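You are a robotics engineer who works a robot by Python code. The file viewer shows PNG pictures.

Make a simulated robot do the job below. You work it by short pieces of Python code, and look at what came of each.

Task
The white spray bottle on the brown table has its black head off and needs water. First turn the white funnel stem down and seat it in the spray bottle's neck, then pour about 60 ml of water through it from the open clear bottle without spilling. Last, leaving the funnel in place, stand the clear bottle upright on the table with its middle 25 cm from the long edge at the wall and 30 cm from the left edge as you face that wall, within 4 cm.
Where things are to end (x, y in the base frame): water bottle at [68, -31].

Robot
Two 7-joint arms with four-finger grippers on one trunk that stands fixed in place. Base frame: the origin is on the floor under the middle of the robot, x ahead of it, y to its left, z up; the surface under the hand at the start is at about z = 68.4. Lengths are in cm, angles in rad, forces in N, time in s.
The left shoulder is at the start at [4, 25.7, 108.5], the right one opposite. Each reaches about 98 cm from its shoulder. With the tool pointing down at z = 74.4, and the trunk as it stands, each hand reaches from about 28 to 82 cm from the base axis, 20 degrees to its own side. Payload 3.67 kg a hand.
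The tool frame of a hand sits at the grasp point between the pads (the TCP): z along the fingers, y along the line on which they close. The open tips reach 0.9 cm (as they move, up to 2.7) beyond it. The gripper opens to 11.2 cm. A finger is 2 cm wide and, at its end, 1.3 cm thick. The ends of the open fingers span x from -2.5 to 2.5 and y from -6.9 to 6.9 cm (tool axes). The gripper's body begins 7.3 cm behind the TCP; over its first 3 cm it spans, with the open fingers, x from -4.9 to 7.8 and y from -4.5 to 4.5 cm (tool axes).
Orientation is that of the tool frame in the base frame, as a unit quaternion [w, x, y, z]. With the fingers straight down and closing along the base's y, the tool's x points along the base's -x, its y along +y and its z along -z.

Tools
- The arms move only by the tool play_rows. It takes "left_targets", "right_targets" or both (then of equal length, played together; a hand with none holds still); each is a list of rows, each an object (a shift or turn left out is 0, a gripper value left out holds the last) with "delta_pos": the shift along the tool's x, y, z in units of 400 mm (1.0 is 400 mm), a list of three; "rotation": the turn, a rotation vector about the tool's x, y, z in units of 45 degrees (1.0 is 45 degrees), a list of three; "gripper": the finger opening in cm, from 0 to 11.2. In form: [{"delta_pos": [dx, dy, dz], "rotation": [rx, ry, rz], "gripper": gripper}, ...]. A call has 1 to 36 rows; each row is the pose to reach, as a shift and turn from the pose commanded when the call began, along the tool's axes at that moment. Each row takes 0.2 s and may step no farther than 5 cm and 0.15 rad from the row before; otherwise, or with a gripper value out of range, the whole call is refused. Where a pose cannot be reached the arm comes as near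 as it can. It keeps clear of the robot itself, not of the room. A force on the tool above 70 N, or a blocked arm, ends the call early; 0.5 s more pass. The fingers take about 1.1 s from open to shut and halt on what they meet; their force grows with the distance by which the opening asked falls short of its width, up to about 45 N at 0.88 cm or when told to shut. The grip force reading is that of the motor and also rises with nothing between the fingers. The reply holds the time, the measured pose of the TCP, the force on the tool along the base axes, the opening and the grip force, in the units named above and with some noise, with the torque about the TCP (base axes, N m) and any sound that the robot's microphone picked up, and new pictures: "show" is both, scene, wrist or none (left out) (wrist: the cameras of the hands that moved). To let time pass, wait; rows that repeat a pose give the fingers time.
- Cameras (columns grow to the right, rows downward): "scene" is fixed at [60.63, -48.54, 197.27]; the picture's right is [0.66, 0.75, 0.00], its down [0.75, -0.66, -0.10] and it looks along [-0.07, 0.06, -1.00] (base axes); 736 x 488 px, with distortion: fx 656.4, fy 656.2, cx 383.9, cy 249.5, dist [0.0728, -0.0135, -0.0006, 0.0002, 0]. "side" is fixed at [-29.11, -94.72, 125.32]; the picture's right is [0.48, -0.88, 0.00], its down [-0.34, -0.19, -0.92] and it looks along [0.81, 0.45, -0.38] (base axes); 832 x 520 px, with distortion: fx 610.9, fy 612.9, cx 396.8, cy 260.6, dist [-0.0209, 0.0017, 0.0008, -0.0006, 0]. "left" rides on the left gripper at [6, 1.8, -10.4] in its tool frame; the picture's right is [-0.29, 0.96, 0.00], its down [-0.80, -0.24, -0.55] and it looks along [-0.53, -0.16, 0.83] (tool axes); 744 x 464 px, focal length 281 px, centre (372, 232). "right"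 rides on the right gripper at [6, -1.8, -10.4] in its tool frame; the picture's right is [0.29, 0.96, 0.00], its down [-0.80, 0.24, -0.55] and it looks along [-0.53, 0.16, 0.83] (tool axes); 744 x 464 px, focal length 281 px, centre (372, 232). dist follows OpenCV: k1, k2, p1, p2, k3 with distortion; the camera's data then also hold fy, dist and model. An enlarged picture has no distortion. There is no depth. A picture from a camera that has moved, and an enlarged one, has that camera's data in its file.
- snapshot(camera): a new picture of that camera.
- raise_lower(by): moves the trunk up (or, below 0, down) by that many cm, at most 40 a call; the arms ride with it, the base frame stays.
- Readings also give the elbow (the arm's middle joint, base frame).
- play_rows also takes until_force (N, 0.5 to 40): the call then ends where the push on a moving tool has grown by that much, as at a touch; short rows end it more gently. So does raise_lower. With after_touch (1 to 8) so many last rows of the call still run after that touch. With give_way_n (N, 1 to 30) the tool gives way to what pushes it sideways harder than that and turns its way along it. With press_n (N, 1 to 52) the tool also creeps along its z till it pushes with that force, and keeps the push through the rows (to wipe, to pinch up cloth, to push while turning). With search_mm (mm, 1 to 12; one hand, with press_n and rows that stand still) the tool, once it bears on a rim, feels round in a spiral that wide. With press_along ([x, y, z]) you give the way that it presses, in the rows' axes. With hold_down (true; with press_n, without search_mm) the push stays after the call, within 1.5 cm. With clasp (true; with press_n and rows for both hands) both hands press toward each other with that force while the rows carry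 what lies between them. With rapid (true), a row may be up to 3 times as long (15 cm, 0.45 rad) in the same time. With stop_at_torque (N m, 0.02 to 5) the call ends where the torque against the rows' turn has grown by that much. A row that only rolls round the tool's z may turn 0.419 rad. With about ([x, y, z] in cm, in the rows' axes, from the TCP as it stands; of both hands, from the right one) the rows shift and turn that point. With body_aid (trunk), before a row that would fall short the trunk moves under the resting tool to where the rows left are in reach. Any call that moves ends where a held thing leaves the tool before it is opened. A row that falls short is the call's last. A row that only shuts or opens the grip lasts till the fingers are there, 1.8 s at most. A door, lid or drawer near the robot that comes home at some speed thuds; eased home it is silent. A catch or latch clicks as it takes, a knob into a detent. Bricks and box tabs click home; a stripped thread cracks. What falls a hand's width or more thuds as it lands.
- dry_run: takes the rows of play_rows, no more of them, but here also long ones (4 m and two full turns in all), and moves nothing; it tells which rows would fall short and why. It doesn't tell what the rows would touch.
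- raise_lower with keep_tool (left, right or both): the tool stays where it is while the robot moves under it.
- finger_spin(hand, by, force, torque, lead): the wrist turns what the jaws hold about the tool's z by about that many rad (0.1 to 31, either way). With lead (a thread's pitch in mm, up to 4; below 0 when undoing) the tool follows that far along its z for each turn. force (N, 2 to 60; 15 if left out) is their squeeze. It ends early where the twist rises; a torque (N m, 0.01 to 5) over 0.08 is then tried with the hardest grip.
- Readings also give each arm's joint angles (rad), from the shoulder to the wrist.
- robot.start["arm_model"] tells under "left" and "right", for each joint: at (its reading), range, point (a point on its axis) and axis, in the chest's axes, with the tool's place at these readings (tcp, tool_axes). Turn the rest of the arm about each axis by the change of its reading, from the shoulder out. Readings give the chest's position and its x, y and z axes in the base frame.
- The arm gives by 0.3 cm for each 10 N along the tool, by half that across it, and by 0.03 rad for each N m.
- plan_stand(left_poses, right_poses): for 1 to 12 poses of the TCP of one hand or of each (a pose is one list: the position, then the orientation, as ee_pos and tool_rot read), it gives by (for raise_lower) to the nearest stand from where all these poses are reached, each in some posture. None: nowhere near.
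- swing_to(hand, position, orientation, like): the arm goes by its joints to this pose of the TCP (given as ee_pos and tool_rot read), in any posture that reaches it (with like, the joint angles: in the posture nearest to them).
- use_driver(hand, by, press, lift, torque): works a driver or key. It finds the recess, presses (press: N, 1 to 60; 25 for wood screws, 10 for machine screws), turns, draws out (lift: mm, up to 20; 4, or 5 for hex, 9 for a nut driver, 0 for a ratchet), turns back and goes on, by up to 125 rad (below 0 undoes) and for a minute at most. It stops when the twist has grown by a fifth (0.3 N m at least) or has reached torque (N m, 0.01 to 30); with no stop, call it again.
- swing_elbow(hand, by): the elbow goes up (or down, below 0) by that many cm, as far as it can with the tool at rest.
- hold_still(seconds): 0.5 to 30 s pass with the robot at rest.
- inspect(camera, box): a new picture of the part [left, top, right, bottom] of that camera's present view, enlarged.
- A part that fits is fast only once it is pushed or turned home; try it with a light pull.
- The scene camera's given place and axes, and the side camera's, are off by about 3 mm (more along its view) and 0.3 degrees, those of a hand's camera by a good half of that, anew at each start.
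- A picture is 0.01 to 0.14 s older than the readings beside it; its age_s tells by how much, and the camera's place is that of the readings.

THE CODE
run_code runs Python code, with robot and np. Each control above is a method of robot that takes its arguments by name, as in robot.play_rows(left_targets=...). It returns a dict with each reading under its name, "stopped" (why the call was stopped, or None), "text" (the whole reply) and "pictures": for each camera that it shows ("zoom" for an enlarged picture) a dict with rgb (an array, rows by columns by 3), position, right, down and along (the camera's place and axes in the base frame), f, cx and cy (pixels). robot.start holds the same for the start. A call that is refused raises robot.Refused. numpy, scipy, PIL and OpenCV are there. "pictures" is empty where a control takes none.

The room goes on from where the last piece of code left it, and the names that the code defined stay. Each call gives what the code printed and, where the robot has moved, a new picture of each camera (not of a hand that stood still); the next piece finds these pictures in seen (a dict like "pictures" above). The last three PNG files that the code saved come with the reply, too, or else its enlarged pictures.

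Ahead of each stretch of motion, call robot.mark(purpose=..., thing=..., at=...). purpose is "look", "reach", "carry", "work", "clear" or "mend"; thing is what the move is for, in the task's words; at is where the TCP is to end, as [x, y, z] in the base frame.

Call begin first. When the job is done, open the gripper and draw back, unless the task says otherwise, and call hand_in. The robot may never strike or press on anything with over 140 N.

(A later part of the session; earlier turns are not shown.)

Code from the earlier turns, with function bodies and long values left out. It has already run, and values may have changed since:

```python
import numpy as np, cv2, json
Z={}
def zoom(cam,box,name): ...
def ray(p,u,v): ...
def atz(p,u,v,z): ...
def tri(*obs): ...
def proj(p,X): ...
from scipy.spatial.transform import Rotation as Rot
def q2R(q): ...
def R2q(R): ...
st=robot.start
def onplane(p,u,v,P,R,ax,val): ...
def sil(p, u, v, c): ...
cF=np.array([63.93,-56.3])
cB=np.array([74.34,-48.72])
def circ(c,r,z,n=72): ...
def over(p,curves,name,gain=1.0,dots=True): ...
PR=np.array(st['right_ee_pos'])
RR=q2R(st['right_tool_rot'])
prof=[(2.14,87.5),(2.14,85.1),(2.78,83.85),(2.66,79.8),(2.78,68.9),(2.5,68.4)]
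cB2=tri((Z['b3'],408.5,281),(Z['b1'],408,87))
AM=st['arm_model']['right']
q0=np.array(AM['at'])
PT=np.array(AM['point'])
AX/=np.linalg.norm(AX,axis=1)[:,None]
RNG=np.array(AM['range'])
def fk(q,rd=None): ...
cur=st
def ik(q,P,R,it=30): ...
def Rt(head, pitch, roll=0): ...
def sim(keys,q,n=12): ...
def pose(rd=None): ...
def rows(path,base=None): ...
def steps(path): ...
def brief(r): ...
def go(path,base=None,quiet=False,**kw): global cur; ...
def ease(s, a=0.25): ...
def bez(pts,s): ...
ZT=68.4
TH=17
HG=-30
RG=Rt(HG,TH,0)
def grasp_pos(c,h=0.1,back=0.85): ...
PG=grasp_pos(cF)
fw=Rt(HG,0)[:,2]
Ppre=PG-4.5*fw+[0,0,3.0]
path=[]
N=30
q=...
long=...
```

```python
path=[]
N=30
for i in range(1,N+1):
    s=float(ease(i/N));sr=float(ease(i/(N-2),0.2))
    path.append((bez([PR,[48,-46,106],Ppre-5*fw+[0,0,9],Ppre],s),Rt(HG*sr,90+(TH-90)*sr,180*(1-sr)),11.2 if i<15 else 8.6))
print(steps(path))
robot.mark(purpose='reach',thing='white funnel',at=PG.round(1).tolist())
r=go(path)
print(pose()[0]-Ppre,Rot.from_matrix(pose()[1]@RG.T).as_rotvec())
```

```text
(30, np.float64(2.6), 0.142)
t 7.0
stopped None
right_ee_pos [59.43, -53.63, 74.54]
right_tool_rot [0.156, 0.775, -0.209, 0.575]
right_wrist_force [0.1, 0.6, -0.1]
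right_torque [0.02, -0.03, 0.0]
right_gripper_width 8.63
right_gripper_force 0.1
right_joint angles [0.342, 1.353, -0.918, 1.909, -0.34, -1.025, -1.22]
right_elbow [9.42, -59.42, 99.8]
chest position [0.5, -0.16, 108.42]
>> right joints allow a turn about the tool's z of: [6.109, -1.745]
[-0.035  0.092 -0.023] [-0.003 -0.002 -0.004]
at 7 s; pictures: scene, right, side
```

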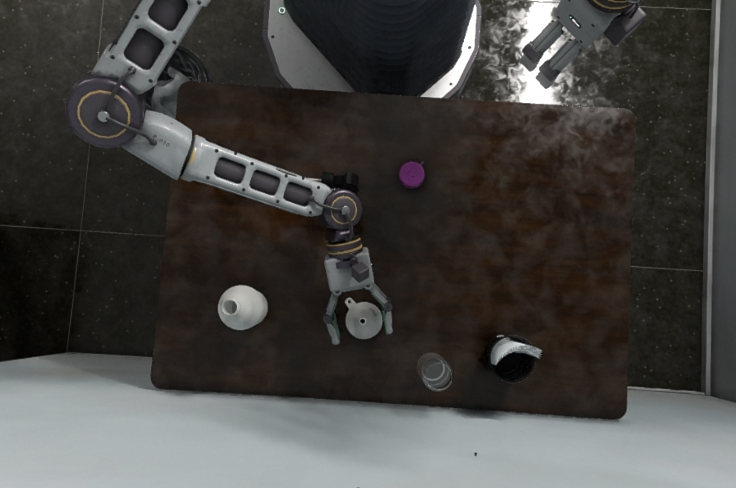

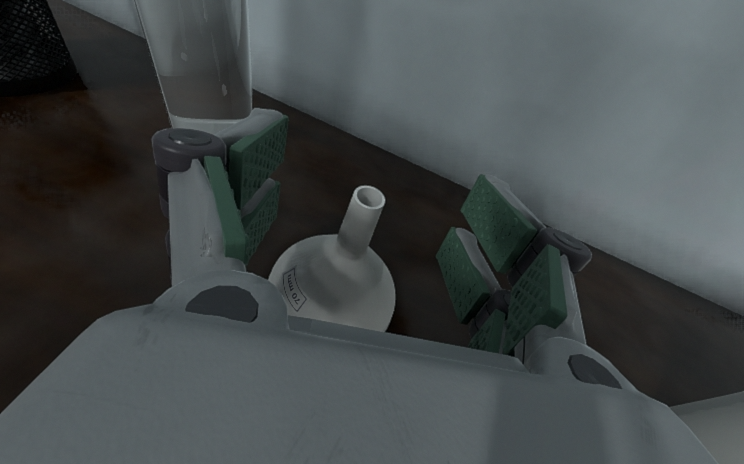

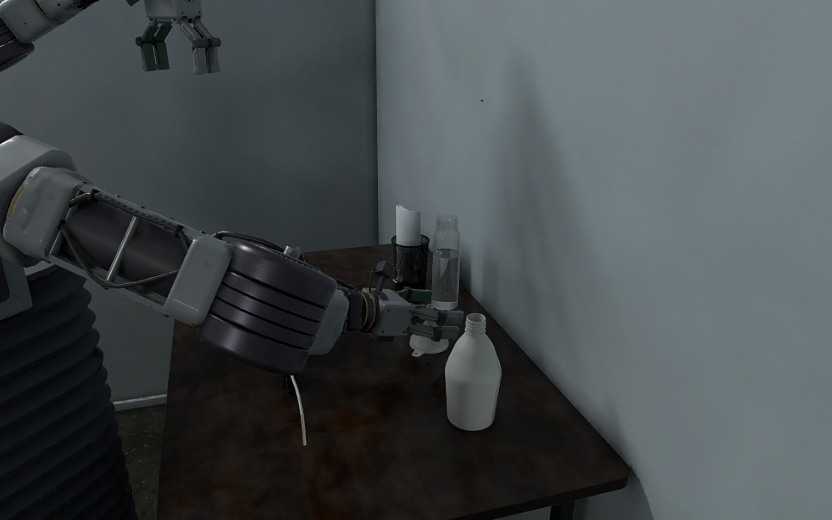

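```python
print(r['text'])
zoom('scene',[315,280,415,355],'t3')
zoom('side',[395,285,475,365],'s5')
zoom('right',[250,165,480,345],'r2')
```

```text
t: 7.0
left_ee_pos: [50.26, -7.63, 115.9]
left_tool_rot: [-0.001, 0.0, 1.0, 0.001]
left_wrist_force: [-0.1, -0.3, 0.3]
left_torque: [-0.04, -0.02, -0.02]
left_gripper_width: 11.18
left_gripper_force: 0.1
left_joint angles: [1.888, 0.106, -1.22, 1.302, -1.346, 2.011, -1.84]
left_elbow: [37.51, 26.24, 120.39]
right_ee_pos: [59.43, -53.63, 74.54]
right_tool_rot: [0.156, 0.775, -0.209, 0.575]
right_wrist_force: [0.1, 0.6, -0.1]
right_torque: [0.02, -0.03, 0.0]
right_gripper_width: 8.63
right_gripper_force: 0.1
right_joint angles: [0.342, 1.353, -0.918, 1.909, -0.34, -1.025, -1.22]
right_elbow: [9.42, -59.42, 99.8]
right joints allow a turn about the tool's z of: [6.109, -1.745]
trunk travel left (down, up): [-20.5, 30.9]
chest position: [0.5, -0.16, 108.42]
chest axes: [[1.0, 0.0, -0.0041], [0.0, 1.0, 0.0023], [0.0041, -0.0023, 1.0]]
t3 (486, 736, 3) {'position': array([ 60.63, -48.54, 197.27]), 'right': array([0.663, 0.749, 0.   ]), 'down': array([ 0.745, -0.66 , -0.096]), 'along': array([-0.072,  0.063, -0.995]), 'f': 4264.6, 'cx': 490.5, 'cy': -198.2, 'age_s': 0.048}
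s5 (518, 832, 3) {'position': array([-29.11, -94.72, 125.32]), 'right': array([ 0.483, -0.875,  0.   ]), 'down': array([-0.337, -0.186, -0.923]), 'along': array([ 0.808,  0.446, -0.384]), 'f': 3967.8, 'cx': 167.6, 'cy': -158.0, 'age_s': 0.041}
r2 (464, 744, 3) {'position': array([ 53.24, -47.93,  83.35]), 'right': array([-0.408, -0.87 ,  0.277]), 'down': array([-0.778,  0.173, -0.604]), 'along': array([ 0.477, -0.463, -0.747]), 'f': 724.2, 'cx': 390.0, 'cy': 172.7, 'age_s': 0.03}
at 7 s; pictures: t3.png, s5.png, r2.png
```

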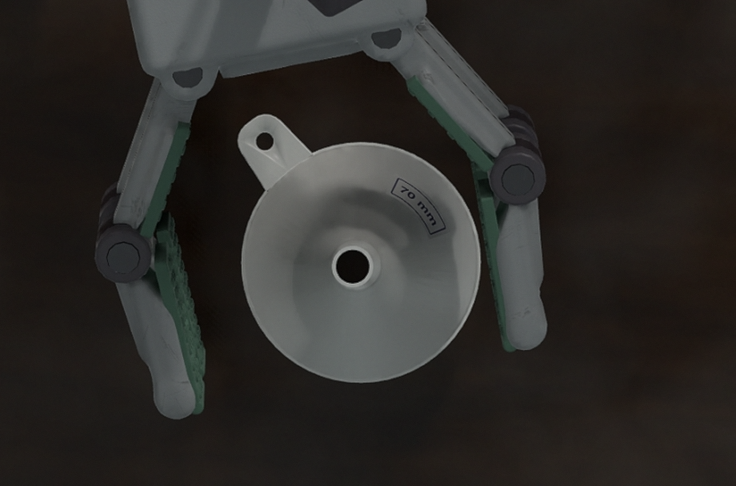

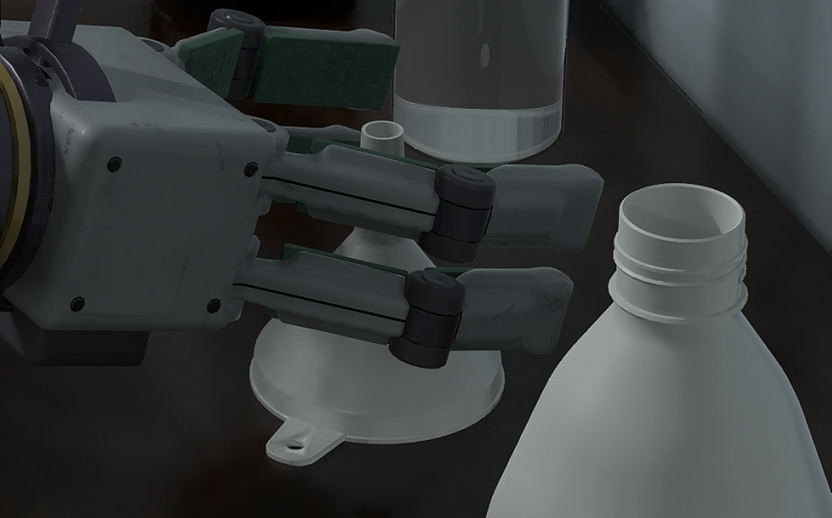

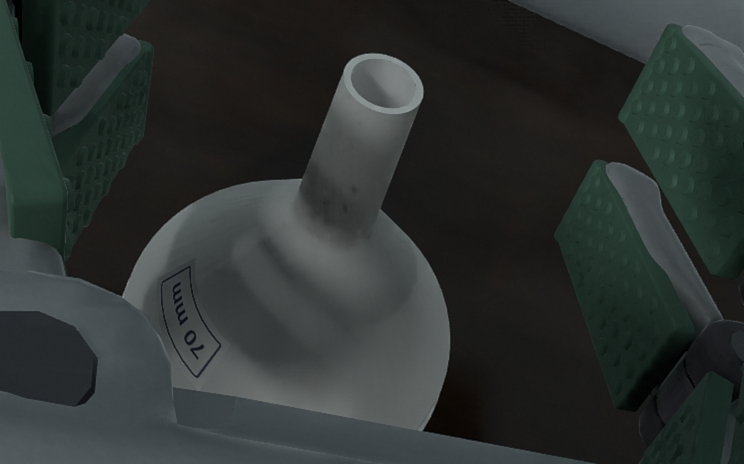

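```python
P,R=pose()
print('tip',tri((Z['t3'],352.5,267),(Z['s5'],382.5,131),(Z['r2'],384,83.5)),tri((Z['t3'],352.5,267),(Z['s5'],382.5,131)))
print('tab',tri((Z['t3'],264.5,141),(Z['s5'],297,446)))
print('base',atz(Z['t3'],361,262.5,68.5),np.linalg.norm(atz(Z['t3'],241.5,262.5,68.5)-atz(Z['t3'],480.5,262.5,68.5)))
from scipy.optimize import least_squares
def fitcirc(p,uv,r=None,z=None,x0=None):
    def f(x):
        zz=x[2] if z is None else z; rr=x[2] if r is None else r
        return [np.linalg.norm(atz(p,u,v,zz)[:2]-x[:2])-rr for u,v in uv]
    s=least_squares(f,x0);return s.x,np.abs(s.fun).max()
def edgepts(p,c,angs,r0,r1,thr=None):
    g=cv2.GaussianBlur(p['rgb'].mean(2).astype(np.float32),(0,0),1.0);out=[]
    for a in np.radians(angs):
        rr=np.arange(r0,r1,0.25);u=(c[0]+rr*np.cos(a)).astype(np.float32);v=(c[1]+rr*np.sin(a)).astype(np.float32)
        val=cv2.remap(g,u[None],v[None],cv2.INTER_LINEAR)[0];k=np.argmin(np.gradient(cv2.GaussianBlur(val[None],(0,0),3)[0]));out.append((u[k],v[k]))
    return out
uv=edgepts(Z['r2'],(285,340),list(range(-150,-95,5))+list(range(-45,28,5)),140,190)
for rr in (3.45,3.5,3.6): print(rr,fitcirc(Z['r2'],uv,r=rr,x0=[59,-52,69]))
print(fitcirc(Z['r2'],uv,z=69.25,x0=[59,-52,3.5]))
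print('tip hand',atz(Z['r2'],384,83.5,76.1),atz(Z['r2'],384,83.5,76.3))
# pads in the tool frame
for uv_,y in [((598,160),4.315),((554,235),4.315),((672,22),4.315),((618,118),4.315),((154,42),-4.315),((143,138),-4.315)]:
    print('hand',uv_,onplane(Z['r2'],*uv_,P,R,1,y))
print('scene knuckles',onplane(Z['t3'],123,257,P,R,0,2.6),onplane(Z['t3'],517.5,179,P,R,0,2.6),'tips',onplane(Z['t3'],175,419,P,R,0,2.4),onplane(Z['t3'],530,350,P,R,0,2.4))
print('side pad',onplane(Z['s5'],400,46,P,R,1,-4.315),onplane(Z['s5'],383,110,P,R,1,-4.315),'low tip',onplane(Z['s5'],555,353,P,R,1,5.5),'box',onplane(Z['s5'],140,366,P,R,0,-4.9))
print('funnel in tool',R.T@(atz(Z['t3'],361,262.5,68.5)-P))
```

```text
tip (array([ 59.181, -52.693,  76.235]), [0.21, 0.14, 0.21]) (array([ 59.249, -52.576,  76.016]), [0.09, 0.09])
tab (array([ 54.596, -52.366,  68.405]), [0.14, 0.14])
base [ 59.19  -52.463  68.5  ] 7.175286684065124
3.45 (array([ 59.079, -52.77 ,  69.613]), np.float64(0.04060800947048859))
3.5 (array([ 59.163, -52.84 ,  69.414]), np.float64(0.04119652599283885))
3.6 (array([ 59.333, -52.98 ,  69.016]), np.float64(0.0423735697261165))
(array([ 59.233, -52.898,   3.541]), np.float64(0.0417799597694537))
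tip hand [ 59.434 -53.049  76.1  ] [ 59.263 -52.908  76.3  ]
hand (598, 160) [-0.093  4.315  1.613]
hand (554, 235) [-2.155  4.315  1.738]
hand (672, 22) [2.879 4.315 1.656]
hand (618, 118) [0.832 4.315 1.718]
hand (154, 42) [-0.047 -4.315  1.484]
hand (143, 138) [-2.182 -4.315  1.617]
scene knuckles [ 2.6    5.279 -3.184] [ 2.6   -5.909 -3.153] tips [2.4   4.835 1.811] [ 2.4   -5.327  1.881]
side pad [ 2.489 -4.315  1.692] [ 0.518 -4.315  1.728] low tip [-2.482  5.5    1.66 ] box [-4.9    1.327 -8.551]
funnel in tool [-6.01  -0.896  0.988]
at 7 s; pictures: none, as the robot has not moved
```

```python
cF=np.array([59.16,-52.8])
PG=np.r_[cF-0.53*fw[:2],71.48]
P,R=pose()
path=[(bez([P,PG+[0,0,2.0],PG+[0,0,0.6],PG],i/9),RG) for i in range(1,10)]
robot.mark(purpose='reach',thing='white funnel',at=PG.round(1).tolist())
r=go(path,until_force=3)
print(PG,pose()[0]-PG)
zoom('scene',[315,280,415,355],'t4')
zoom('side',[400,315,460,365],'s6');over(Z['s6'],[],'s6',1.8)
zoom('right',[235,135,490,345],'r3');over(Z['r3'],[],'r3',1.5)
```

```text
t 9.1
stopped None
right_ee_pos [58.63, -52.5, 71.67]
right_tool_rot [0.152, 0.776, -0.205, 0.577]
right_wrist_force [0.2, -0.4, -0.3]
right_torque [-0.01, 0.02, 0.01]
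right_gripper_width 8.63
right_gripper_force 0.0
right_joint angles [0.311, 1.307, -0.939, 1.883, -0.41, -1.035, -1.182]
right_elbow [9.33, -58.98, 98.19]
chest position [0.5, -0.15, 108.41]
>> right joints allow a turn about the tool's z of: [5.934, -1.92]
[ 58.701 -52.535  71.48 ] [-0.071  0.035  0.19 ]
t4 (486, 736, 3) {'position': array([ 60.63, -48.54, 197.27]), 'right': array([0.663, 0.749, 0.   ]), 'down': array([ 0.745, -0.66 , -0.096]), 'along': array([-0.072,  0.063, -0.995]), 'f': 4264.6, 'cx': 490.5, 'cy': -198.2, 'age_s': 0.032}
s6 (518, 832, 3) {'position': array([-29.11, -94.72, 125.32]), 'right': array([ 0.483, -0.875,  0.   ]), 'down': array([-0.337, -0.186, -0.923]), 'along': array([ 0.808,  0.446, -0.384]), 'f': 6344.5, 'cx': 71.0, 'cy': -563.1, 'age_s': 0.025}
r3 (464, 744, 3) {'position': array([ 52.39, -46.78,  80.29]), 'right': array([-0.401, -0.873,  0.276]), 'down': array([-0.78 ,  0.168, -0.603]), 'along': array([ 0.48 , -0.458, -0.749]), 'f': 620.7, 'cx': 393.0, 'cy': 214.3, 'age_s': 0.048}
at 9 s; pictures: scene, right, side, t4.png, s6.png, r3.png
```

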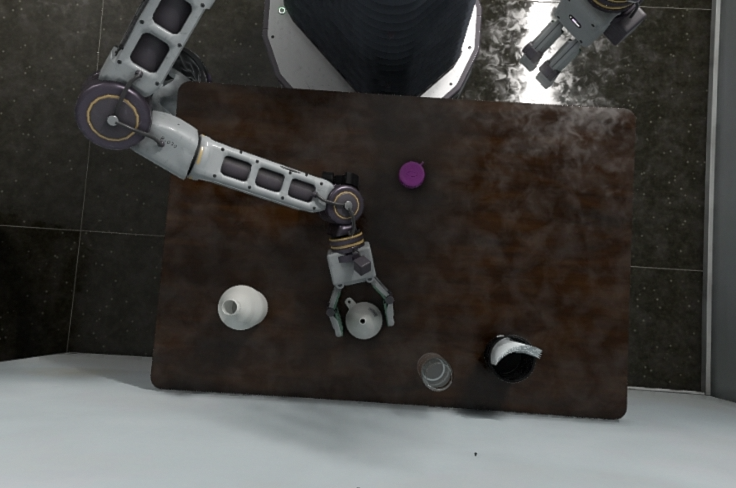

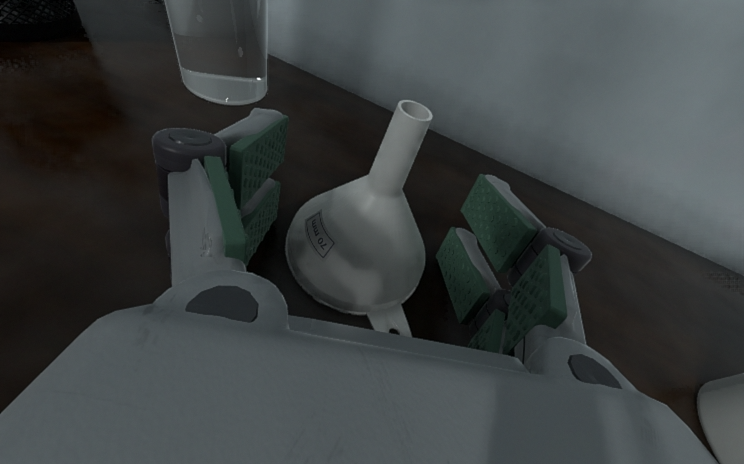

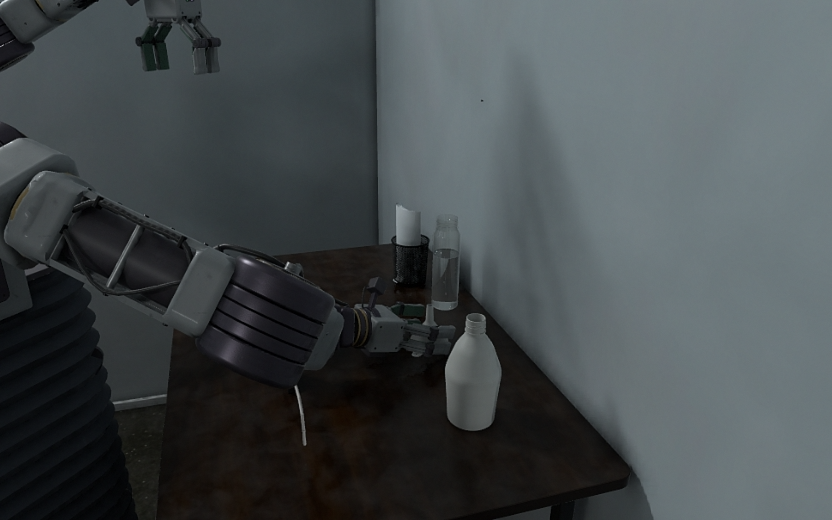

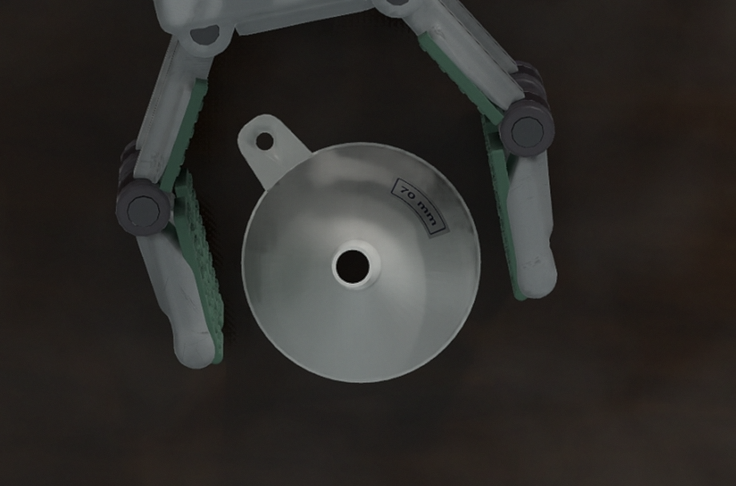

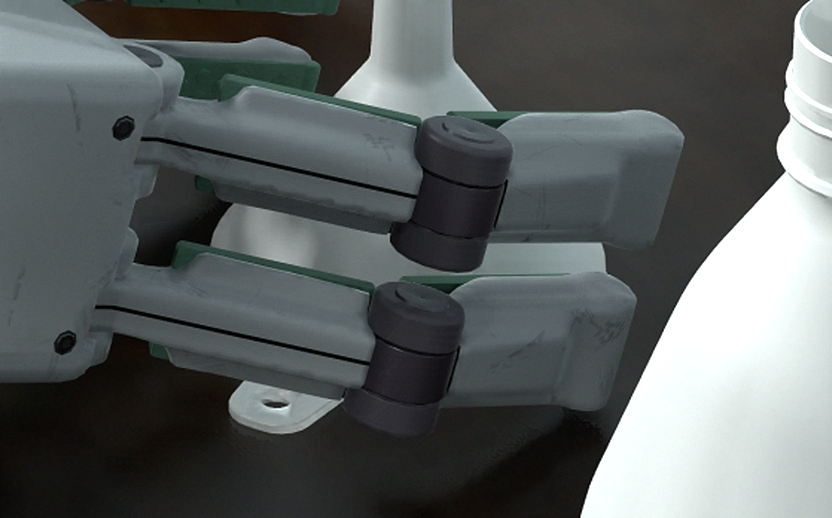

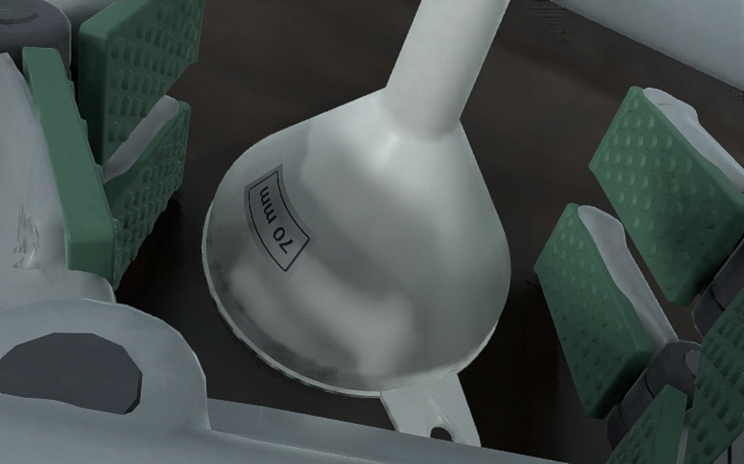

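```python
P,R=pose()
print('rot err',Rot.from_matrix(R@RG.T).as_rotvec(),'pitch',np.degrees(np.arcsin(-R[2,2])),'y tilt',R[2,1])
lip=[(202,245),(206,278),(222,315),(250,349),(285,374),(325,390),(360,395),(465,362),(485,341)]
print(fitcirc(Z['r3'],lip,r=3.59,x0=[59,-52,68.5]))
pr=seen['right']
tp=tri((Z['r2'],384,83.5),(pr,415,111));print('tip by two hand views',tp)
for uv_,y in [((534,270),4.315),((181,187),-4.315)]:
    t=onplane(Z['r3'],*uv_,P,R,1,y);w=P+R@t;print(t,w,w@fw)
print('funnel fwd',np.r_[cF,0]@fw)
t=onplane(Z['s6'],598,411,P,R,1,5.5);print(t,P+R@t)
sn=robot.snapshot(camera='right');print(sn['text'])
```

```text
rot err [-0.002 -0.004  0.008] pitch 16.744274903877955 y tilt -0.0006658441924589642
(array([ 59.156, -52.707,  68.456]), np.float64(0.023743539031197525))
tip by two hand views (array([ 59.462, -53.035,  76.092]), [0.03, 0.03])
[-2.462  4.315  1.749] [ 57.341 -56.728  68.806] 78.0225720415679
[-2.28  -4.315  1.361] [ 61.322 -49.064  69.097] 77.63855966411285
funnel fwd 77.63406288788738
[-2.583  5.5    1.508] [ 56.525 -57.627  68.759]
taken
at 9 s; pictures: none, as the robot has not moved
```

```python
P,R=pose()
T=P+0.2*fw+[0,0,-0.3]
r=go([((P+T)/2,R,8.1),(T,R,7.7)],until_force=3,quiet=True);print(r['stopped'],r['right_ee_pos'],r['right_wrist_force'],r['right_gripper_width'])
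if r['stopped'] is None and r['right_ee_pos'][2]<71.5:
    P,R=pose()
    r=go([(P,R,6.7),(P,R,6.7)])
zoom('side',[400,300,460,365],'s7');over(Z['s7'],[],'s7',1.8)
zoom('right',[235,90,490,345],'r4');over(Z['r4'],[],'r4',1.5)
```

```text
stopped in row 2 (right hand): the force on the tool changed by as much as was asked; the commanded pose now lies on the row's line, as far along as the tool got [58.82, -52.63, 71.48] [0.5, 0.5, 0.2] 7.75
s7 (518, 832, 3) {'position': array([-29.11, -94.72, 125.32]), 'right': array([ 0.483, -0.875,  0.   ]), 'down': array([-0.337, -0.186, -0.923]), 'along': array([ 0.808,  0.446, -0.384]), 'f': 4882.3, 'cx': 150.5, 'cy': -313.9, 'age_s': 0.047}
r4 (464, 744, 3) {'position': array([ 52.8 , -46.88,  80.18]), 'right': array([-0.399, -0.875,  0.275]), 'down': array([-0.782,  0.168, -0.601]), 'along': array([ 0.479, -0.454, -0.751]), 'f': 511.2, 'cx': 389.3, 'cy': 258.4, 'age_s': 0.036}
at 10 s; pictures: scene, right, side, s7.png, r4.png
```

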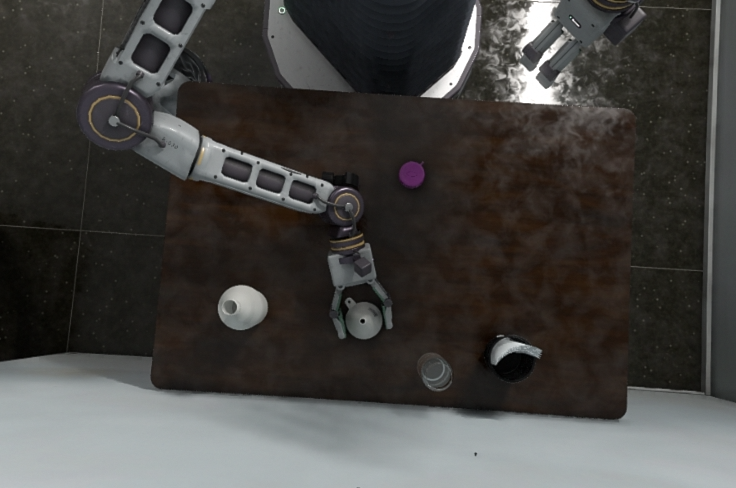

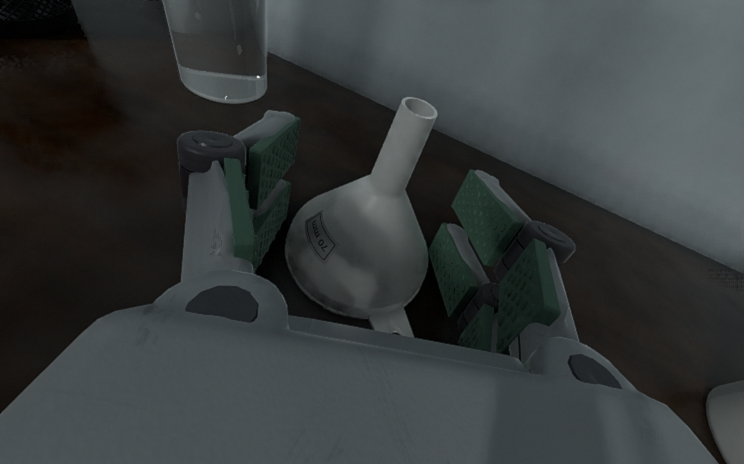

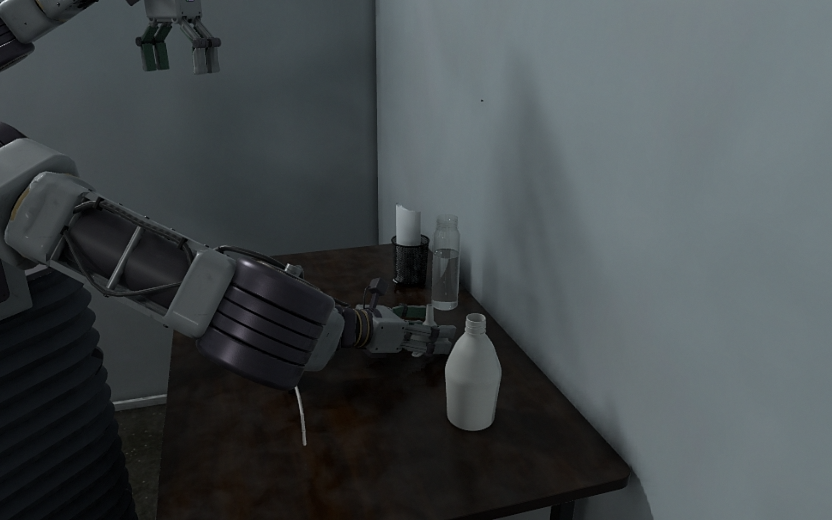

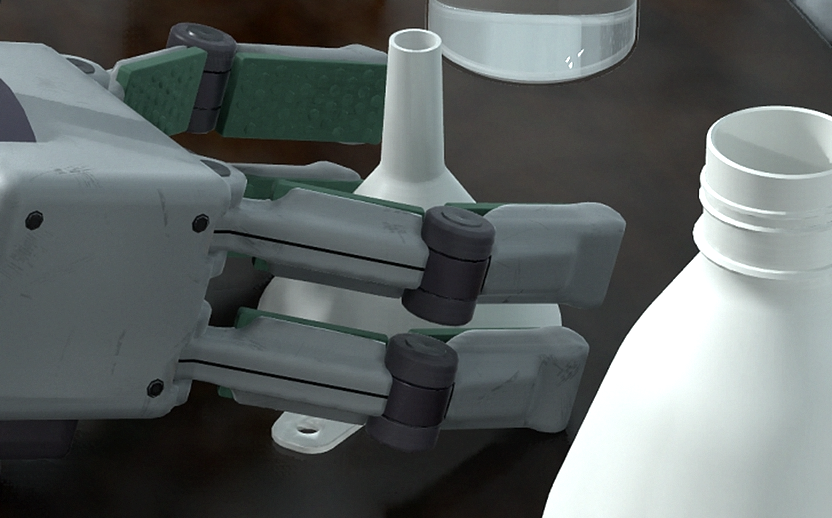

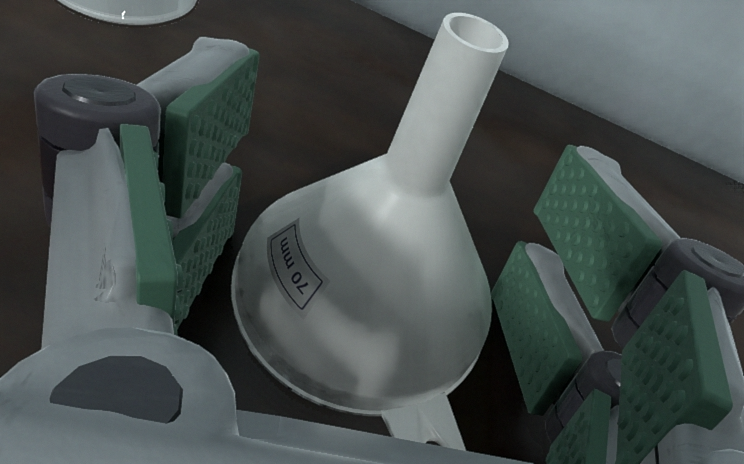

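```python
P,R=pose()
r=go([(P+[0,0,0.05],R,6.7),(P+[0,0,0.05],R,6.7)])
zoom('right',[235,90,490,345],'r4');over(Z['r4'],[],'r4',1.5)
```

```text
t 11.1
stopped None
right_ee_pos [58.9, -52.57, 71.5]
right_tool_rot [0.151, 0.777, -0.205, 0.575]
right_wrist_force [-0.7, -0.6, 3.3]
right_torque [-0.04, -0.01, -0.01]
right_gripper_width 6.9
right_gripper_force 4.5
right_joint angles [0.312, 1.302, -0.939, 1.873, -0.412, -1.028, -1.183]
right_elbow [9.29, -59.06, 97.83]
chest position [0.47, -0.13, 108.42]
>> right joints allow a turn about the tool's z of: [5.934, -1.92]
r4 (464, 744, 3) {'position': array([ 52.61, -46.84,  80.22]), 'right': array([-0.4  , -0.874,  0.275]), 'down': array([-0.78 ,  0.167, -0.603]), 'along': array([ 0.481, -0.456, -0.749]), 'f': 511.2, 'cx': 389.3, 'cy': 258.4, 'age_s': 0.056}
at 11 s; pictures: scene, right, side, r4.png
```

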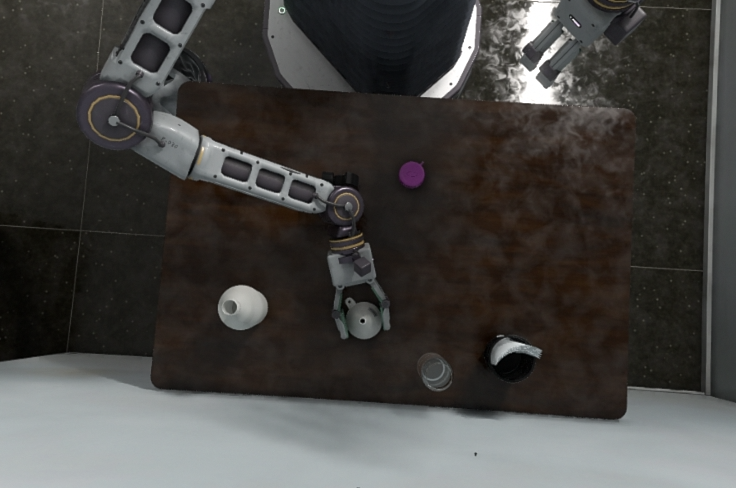

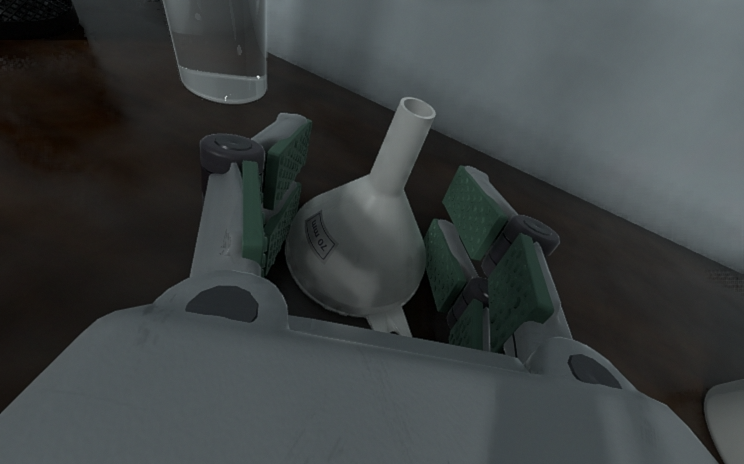

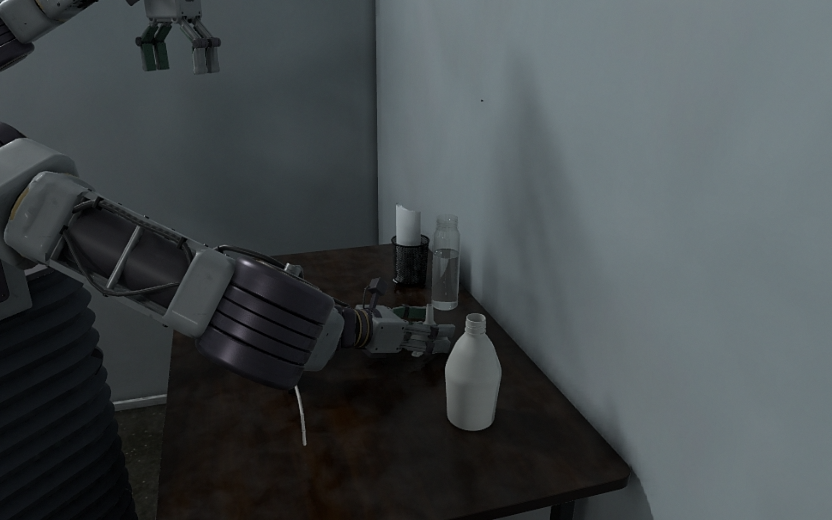

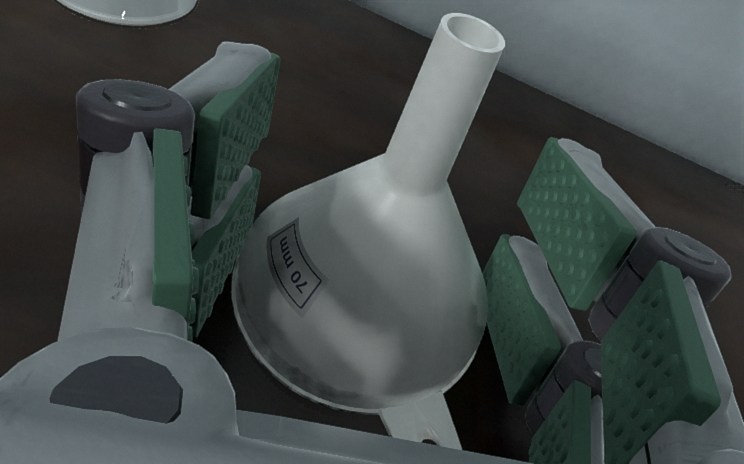

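```python
P,R=pose();Pgr,Rgr=P.copy(),R.copy()
r=go([(P+[0,0,0.05],R,6.4)],quiet=True);print(r['stopped'],r['right_gripper_width'],r['right_gripper_force'],r['right_wrist_force'])
if r['right_gripper_force']>6:
    robot.mark(purpose='carry',thing='white funnel',at=[42.3,-67.2,86.0])
    P,R=pose()
    r=go([(P+np.array([-0.6,0,7.0])*float(ease(i/7,0.35)),R) for i in range(1,8)])
zoom('right',[235,90,490,345],'r5');over(Z['r5'],[],'r5',1.5)
```

```text
None 6.73 13.8 [-0.3, -0.9, 2.3]
t 13.4
stopped None
right_ee_pos [58.22, -52.61, 78.34]
right_tool_rot [0.152, 0.777, -0.206, 0.575]
right_wrist_force [0.4, 0.3, -0.5]
right_torque [-0.02, -0.02, 0.02]
right_gripper_width 6.73
right_gripper_force 12.9
right_joint angles [0.34, 1.442, -0.887, 2.023, -0.265, -1.054, -1.243]
right_elbow [8.27, -60.27, 102.72]
chest position [0.5, -0.16, 108.41]
>> right joints allow a turn about the tool's z of: [6.109, -1.745]
r5 (464, 744, 3) {'position': array([ 51.98, -47.18,  87.15]), 'right': array([-0.399, -0.875,  0.276]), 'down': array([-0.782,  0.167, -0.601]), 'along': array([ 0.479, -0.455, -0.751]), 'f': 511.2, 'cx': 389.3, 'cy': 258.4, 'age_s': 0.045}
at 13 s; pictures: scene, right, side, r5.png
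```

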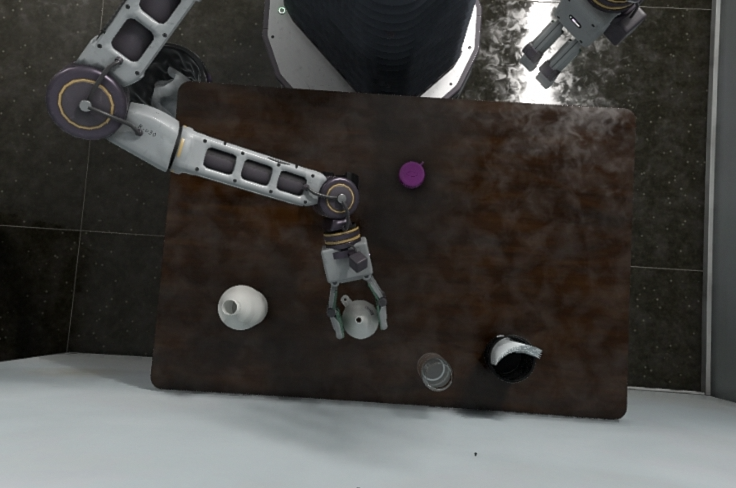

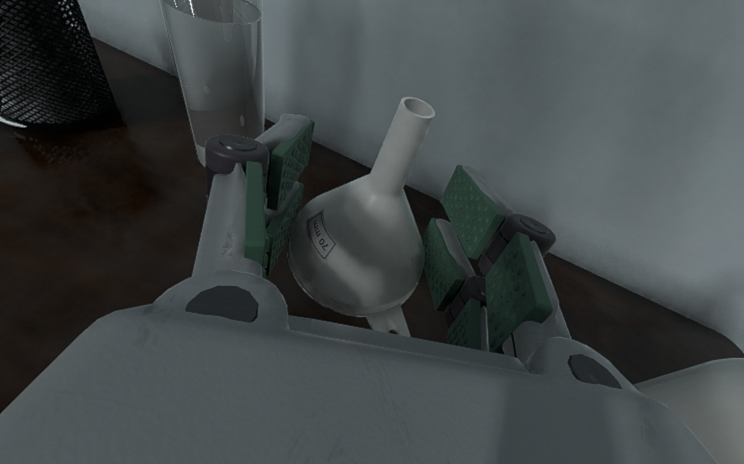

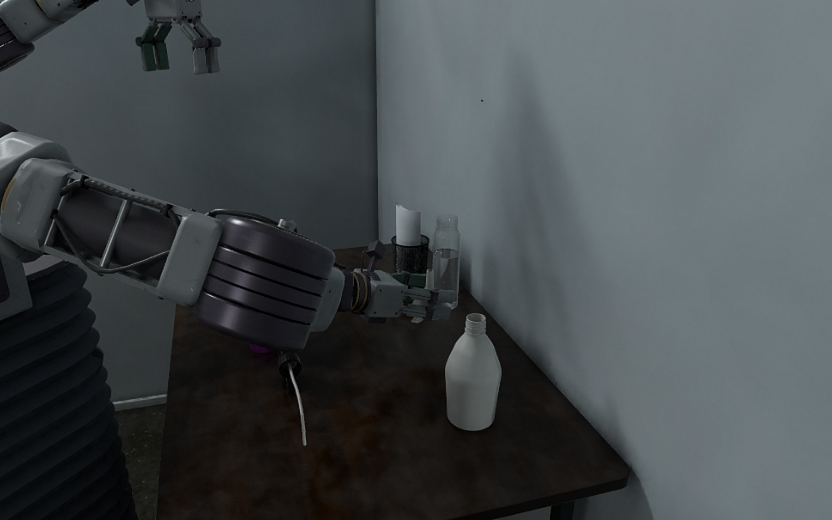

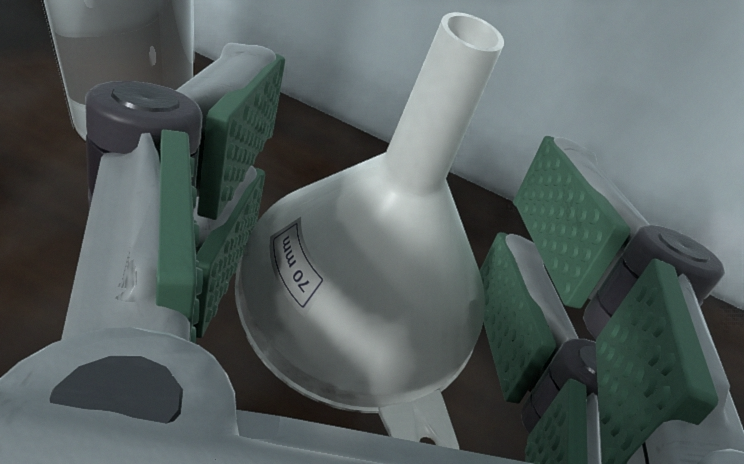

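```python
tipT=Rgr.T@(np.array([59.2,-52.72,76.1])-Pgr);axT=Rgr.T@np.array([0,0,1.]);print(tipT,axT)
def boxpts(x,y,z,n=5):
    return np.array([[a,b,c] for a in np.linspace(*x,n) for b in np.linspace(*y,n) for c in np.linspace(*z,n)])
def handpts(w):
    h=w/2
    return np.vstack([boxpts((-2.7,2.7),(h,h+2),(-4.5,2.3)),boxpts((-2.7,2.7),(-h-2,-h),(-4.5,2.3)),boxpts((-4.9,3.5),(-4.5,4.5),(-14,-7.3)),boxpts((3,8.2),(-4,0.5),(-14,-8.8)),boxpts((-4.2,4.2),(-4.2,4.2),(-26,-14))])
cS=np.array([42.58,-67.82])
def obst():
    return {'spray':[(cS,4.1,68.4,79),(cS,3.0,79,82),(cS,1.6,82,85.1)],'clear':[(cB,2.8,68.4,87.5)],'cup':[(np.array([82.1,-36.4]),4.6,68.4,87)],'head':[(np.array([36,-38.2]),4,68.4,71.7)],'cap':[(np.array([44.1,-26.5]),2.6,68.4,70.8)]}
def cyld(X,c,r,z0,z1):
    a=np.linalg.norm(X[:,:2]-c,axis=1)-r;b=np.maximum(z0-X[:,2],X[:,2]-z1)
    return np.where((a<0)&(b<0),np.maximum(a,b),np.hypot(np.maximum(a,0),np.maximum(b,0))).min()
def clear(path,pts,ob=None):
    ob=ob or obst();out={}
    for it in path:
        X=it[0]+pts@it[1].T
        d={k:min(cyld(X,*c) for c in v) for k,v in ob.items()}
        d['table']=X[:,2].min()-68.4;d['wall']=((X[:,:2]-[41.3,-91.4])@[-0.704,0.71]).min()
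        for k in d: out[k]=min(out.get(k,99),round(float(d[k]),1))
    return out
def align(R,a,target):
    v=R@a;c=np.cross(v,target);return Rot.from_rotvec(c/np.linalg.norm(c)*np.arctan2(np.linalg.norm(c),v@target)).as_matrix()@R
RS=align(Rt(-40,-16.9,180),axT,np.array([0,0,-1.]))
PH=np.r_[cS,85.1+1.8]-RS@tipT;print(PH)
P,R=pose();N=30;path=[]
for i in range(1,N+1):
    s=float(ease(i/N));sr=float(ease(i/(N-3),0.18))
    path.append((bez([P,P+[-2,0,13],PH+[5,6,8],PH],s),Rt(-30-10*sr,17-33.9*sr,180*sr) if sr<1 else RS))
print(steps(path),clear(path,np.vstack([handpts(6.8),tipT])))
d=robot.dry_run(right_targets=rows(path))['text'];print(d)
if d.startswith('every'): r=go(path)
zoom('side',[430,245,520,345],'s8');over(Z['s8'],[],'s8',1.5)
zoom('scene',[180,265,280,345],'t5')
zoom('right',[300,0,540,200],'r6');over(Z['r6'],[],'r6',1.3)
```

```text
[ 4.497 -0.022 -1.025] [ 0.956 -0.001 -0.293]
[ 42.334 -67.591  91.5  ]
(30, np.float64(1.58), 0.146) {'spray': 1.8, 'clear': 8.1, 'cup': 18.1, 'head': 8.8, 'cap': 13.6, 'table': 6.7, 'wall': 11.4}
every row is in reach
t 19.6
stopped None
right_ee_pos [42.43, -67.63, 91.64]
right_tool_rot [0.756, 0.205, 0.557, -0.276]
right_wrist_force [0.0, -0.5, -0.6]
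right_torque [-0.01, 0.0, 0.0]
right_gripper_width 6.73
right_gripper_force 13.2
right_joint angles [0.468, 1.892, -1.333, 2.122, -0.782, -1.499, 2.532]
right_elbow [0.99, -60.17, 116.2]
chest position [0.43, -0.19, 108.41]
>> right joints allow a turn about the tool's z of: [0.524, -6.283]
s8 (518, 832, 3) {'position': array([-29.11, -94.72, 125.32]), 'right': array([ 0.483, -0.875,  0.   ]), 'down': array([-0.337, -0.186, -0.923]), 'along': array([ 0.808,  0.446, -0.384]), 'f': 3175.0, 'cx': 8.9, 'cy': 80.7, 'age_s': 0.046}
t5 (486, 736, 3) {'position': array([ 60.63, -48.54, 197.27]), 'right': array([0.663, 0.749, 0.   ]), 'down': array([ 0.745, -0.66 , -0.096]), 'along': array([-0.072,  0.063, -0.995]), 'f': 4002.4, 'cx': 1301.1, 'cy': -94.3, 'age_s': 0.053}
r6 (464, 744, 3) {'position': array([ 34.94, -63.56,  82.97]), 'right': array([ 0.683,  0.678, -0.272]), 'down': array([-0.43 ,  0.674,  0.601]), 'along': array([ 0.591, -0.293,  0.752]), 'f': 651.8, 'cx': 260.6, 'cy': 538.2, 'age_s': 0.035}
at 20 s; pictures: scene, right, side, s8.png, t5.png, r6.png
```

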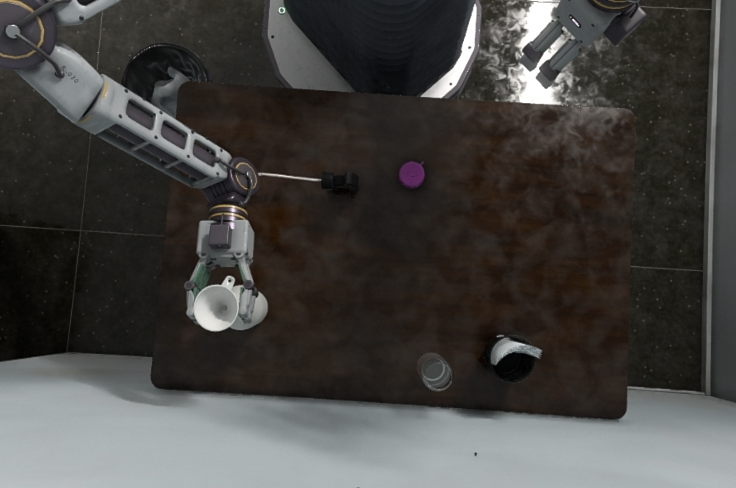

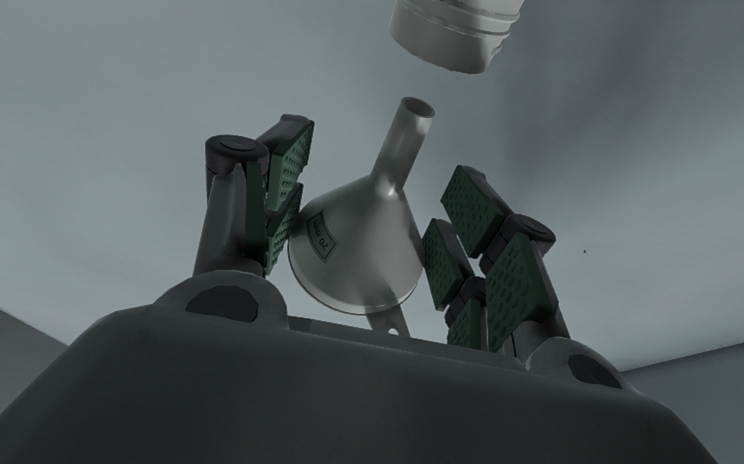

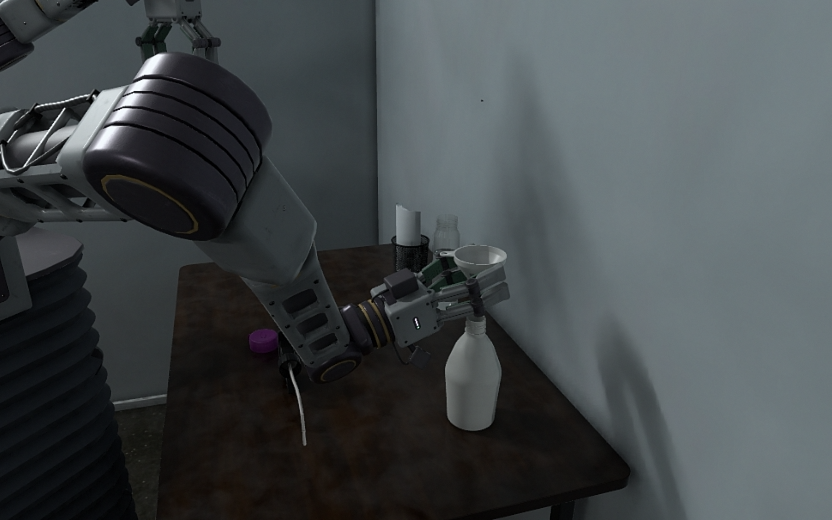

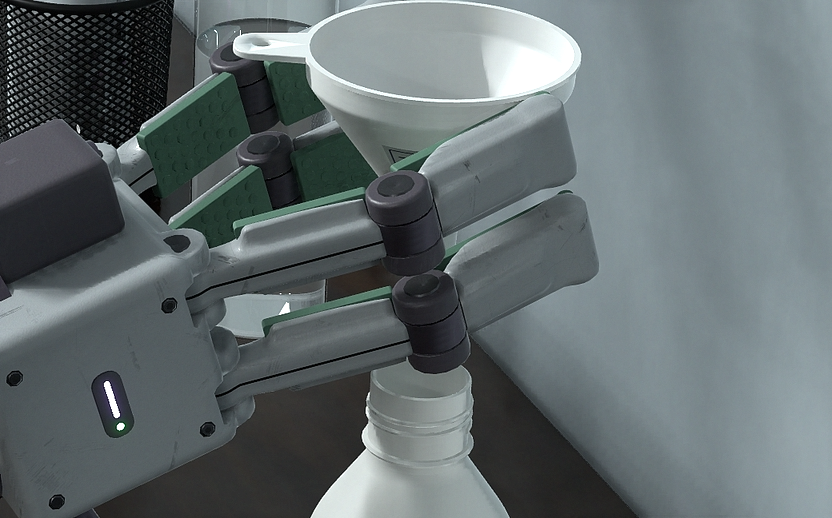

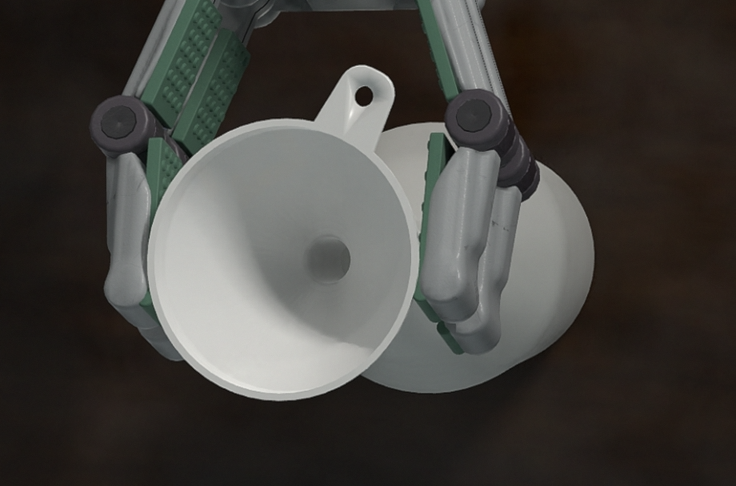

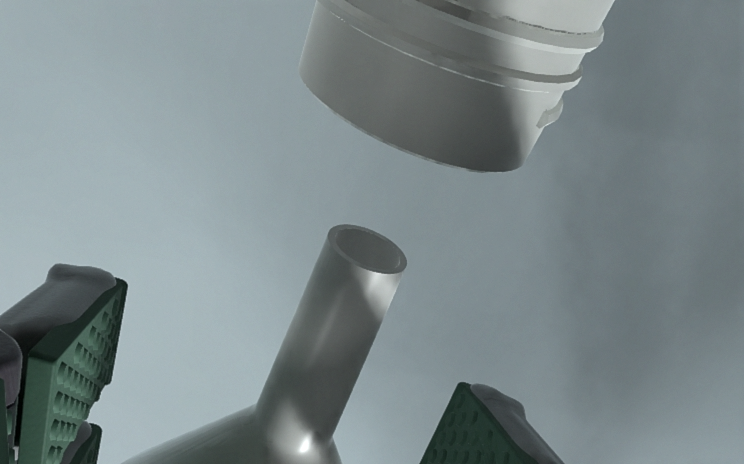

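```python
P,R=pose()
rim=tri((Z['t5'],283.5,259.5),(Z['s8'],443,50.5));print('rim (fixed cams)',rim,' neck (fixed cams) 42.62 -67.62 85.09')
print('rim scene',atz(Z['t5'],283.5,259.5,rim[0][2]),'throat scene',atz(Z['t5'],327,259,rim[0][2]-4.6),'neck scene',atz(Z['t2'],253,239.5,85.09))
print('model tip',P+R@tipT,'axis',R@axT)
def fit3(p,uv,r,x0):
    def f(x):
        C=proj(p,circ(x[:2],r,x[2],1500));return [np.min(np.linalg.norm(C-u,axis=1)) for u in np.array(uv,float)]
    s=least_squares(f,x0,diff_step=1e-4);return s.x,np.abs(s.fun).max()
print('neck hand',fit3(Z['r6'],[(299,72),(303,84),(330,109),(370,135),(420,157),(470,171),(505,172),(520,166)],1.37,[42.6,-67.8,85.1]))
print('tip hand',fit3(Z['r6'],[(329,234),(345,224),(375,231),(400,250),(407,264),(392,274),(360,268),(337,251)],0.585,[42.6,-67.8,87]))
```

```text
rim (fixed cams) (array([ 42.833, -67.643,  94.483]), [0.14, 0.14])  neck (fixed cams) 42.62 -67.62 85.09
rim scene [ 42.78  -67.509  94.483] throat scene [ 42.742 -67.479  89.883] neck scene [ 42.564 -67.481  85.09 ]
model tip [ 42.689 -67.863  87.041] axis [ 0.003 -0.001 -1.   ]
neck hand (array([ 42.639, -67.862,  85.166]), np.float64(0.8755674907938166))
tip hand (array([ 42.975, -67.881,  86.925]), np.float64(1.4335394820282323))
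at 20 s; pictures: none, as the robot has not moved
```

```python
P,R=pose()
xy=P[:2]+[-0.22,0.02]
zs=[91.3,90.8,90.3,89.8,89.3,88.8,88.3,87.8,87.3,86.9,86.6,86.4,86.3,86.2,86.1,86.0,85.9,85.8,85.7]
path=[(np.r_[P[:2]+(xy-P[:2])*min(1,(i+1)/2),z],R) for i,z in enumerate(zs)]
r=go(path,until_force=1.5)
zoom('side',[430,265,520,365],'s9');over(Z['s9'],[],'s9',1.5)
zoom('scene',[180,265,280,345],'t6')
```

```text
t 23.1
stopped stopped in row 15 (right hand): the force on the tool changed by as much as was asked; the commanded pose now lies on the row's line, as far along as the tool got
right_ee_pos [42.17, -67.6, 86.43]
right_tool_rot [0.755, 0.206, 0.558, -0.276]
right_wrist_force [0.3, -0.1, 0.9]
right_torque [-0.01, -0.04, -0.02]
right_gripper_width 6.73
right_gripper_force 13.1
right_joint angles [0.429, 1.772, -1.375, 2.025, -0.834, -1.559, 2.56]
right_elbow [3.15, -61.03, 112.46]
chest position [0.44, -0.19, 108.41]
>> right joints allow a turn about the tool's z of: [0.349, -5.585]
>> stopped in row 15 (right hand): the force on the tool changed by as much as was asked; the commanded pose now lies on the row's line, as far along as the tool got
s9 (518, 832, 3) {'position': array([-29.11, -94.72, 125.32]), 'right': array([ 0.483, -0.875,  0.   ]), 'down': array([-0.337, -0.186, -0.923]), 'along': array([ 0.808,  0.446, -0.384]), 'f': 3172.2, 'cx': 9.3, 'cy': -22.8, 'age_s': 0.052}
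t6 (486, 736, 3) {'position': array([ 60.63, -48.54, 197.27]), 'right': array([0.663, 0.749, 0.   ]), 'down': array([ 0.745, -0.66 , -0.096]), 'along': array([-0.072,  0.063, -0.995]), 'f': 4002.4, 'cx': 1301.1, 'cy': -94.3, 'age_s': 0.026}
at 23 s; pictures: scene, right, side, s9.png, t6.png
```

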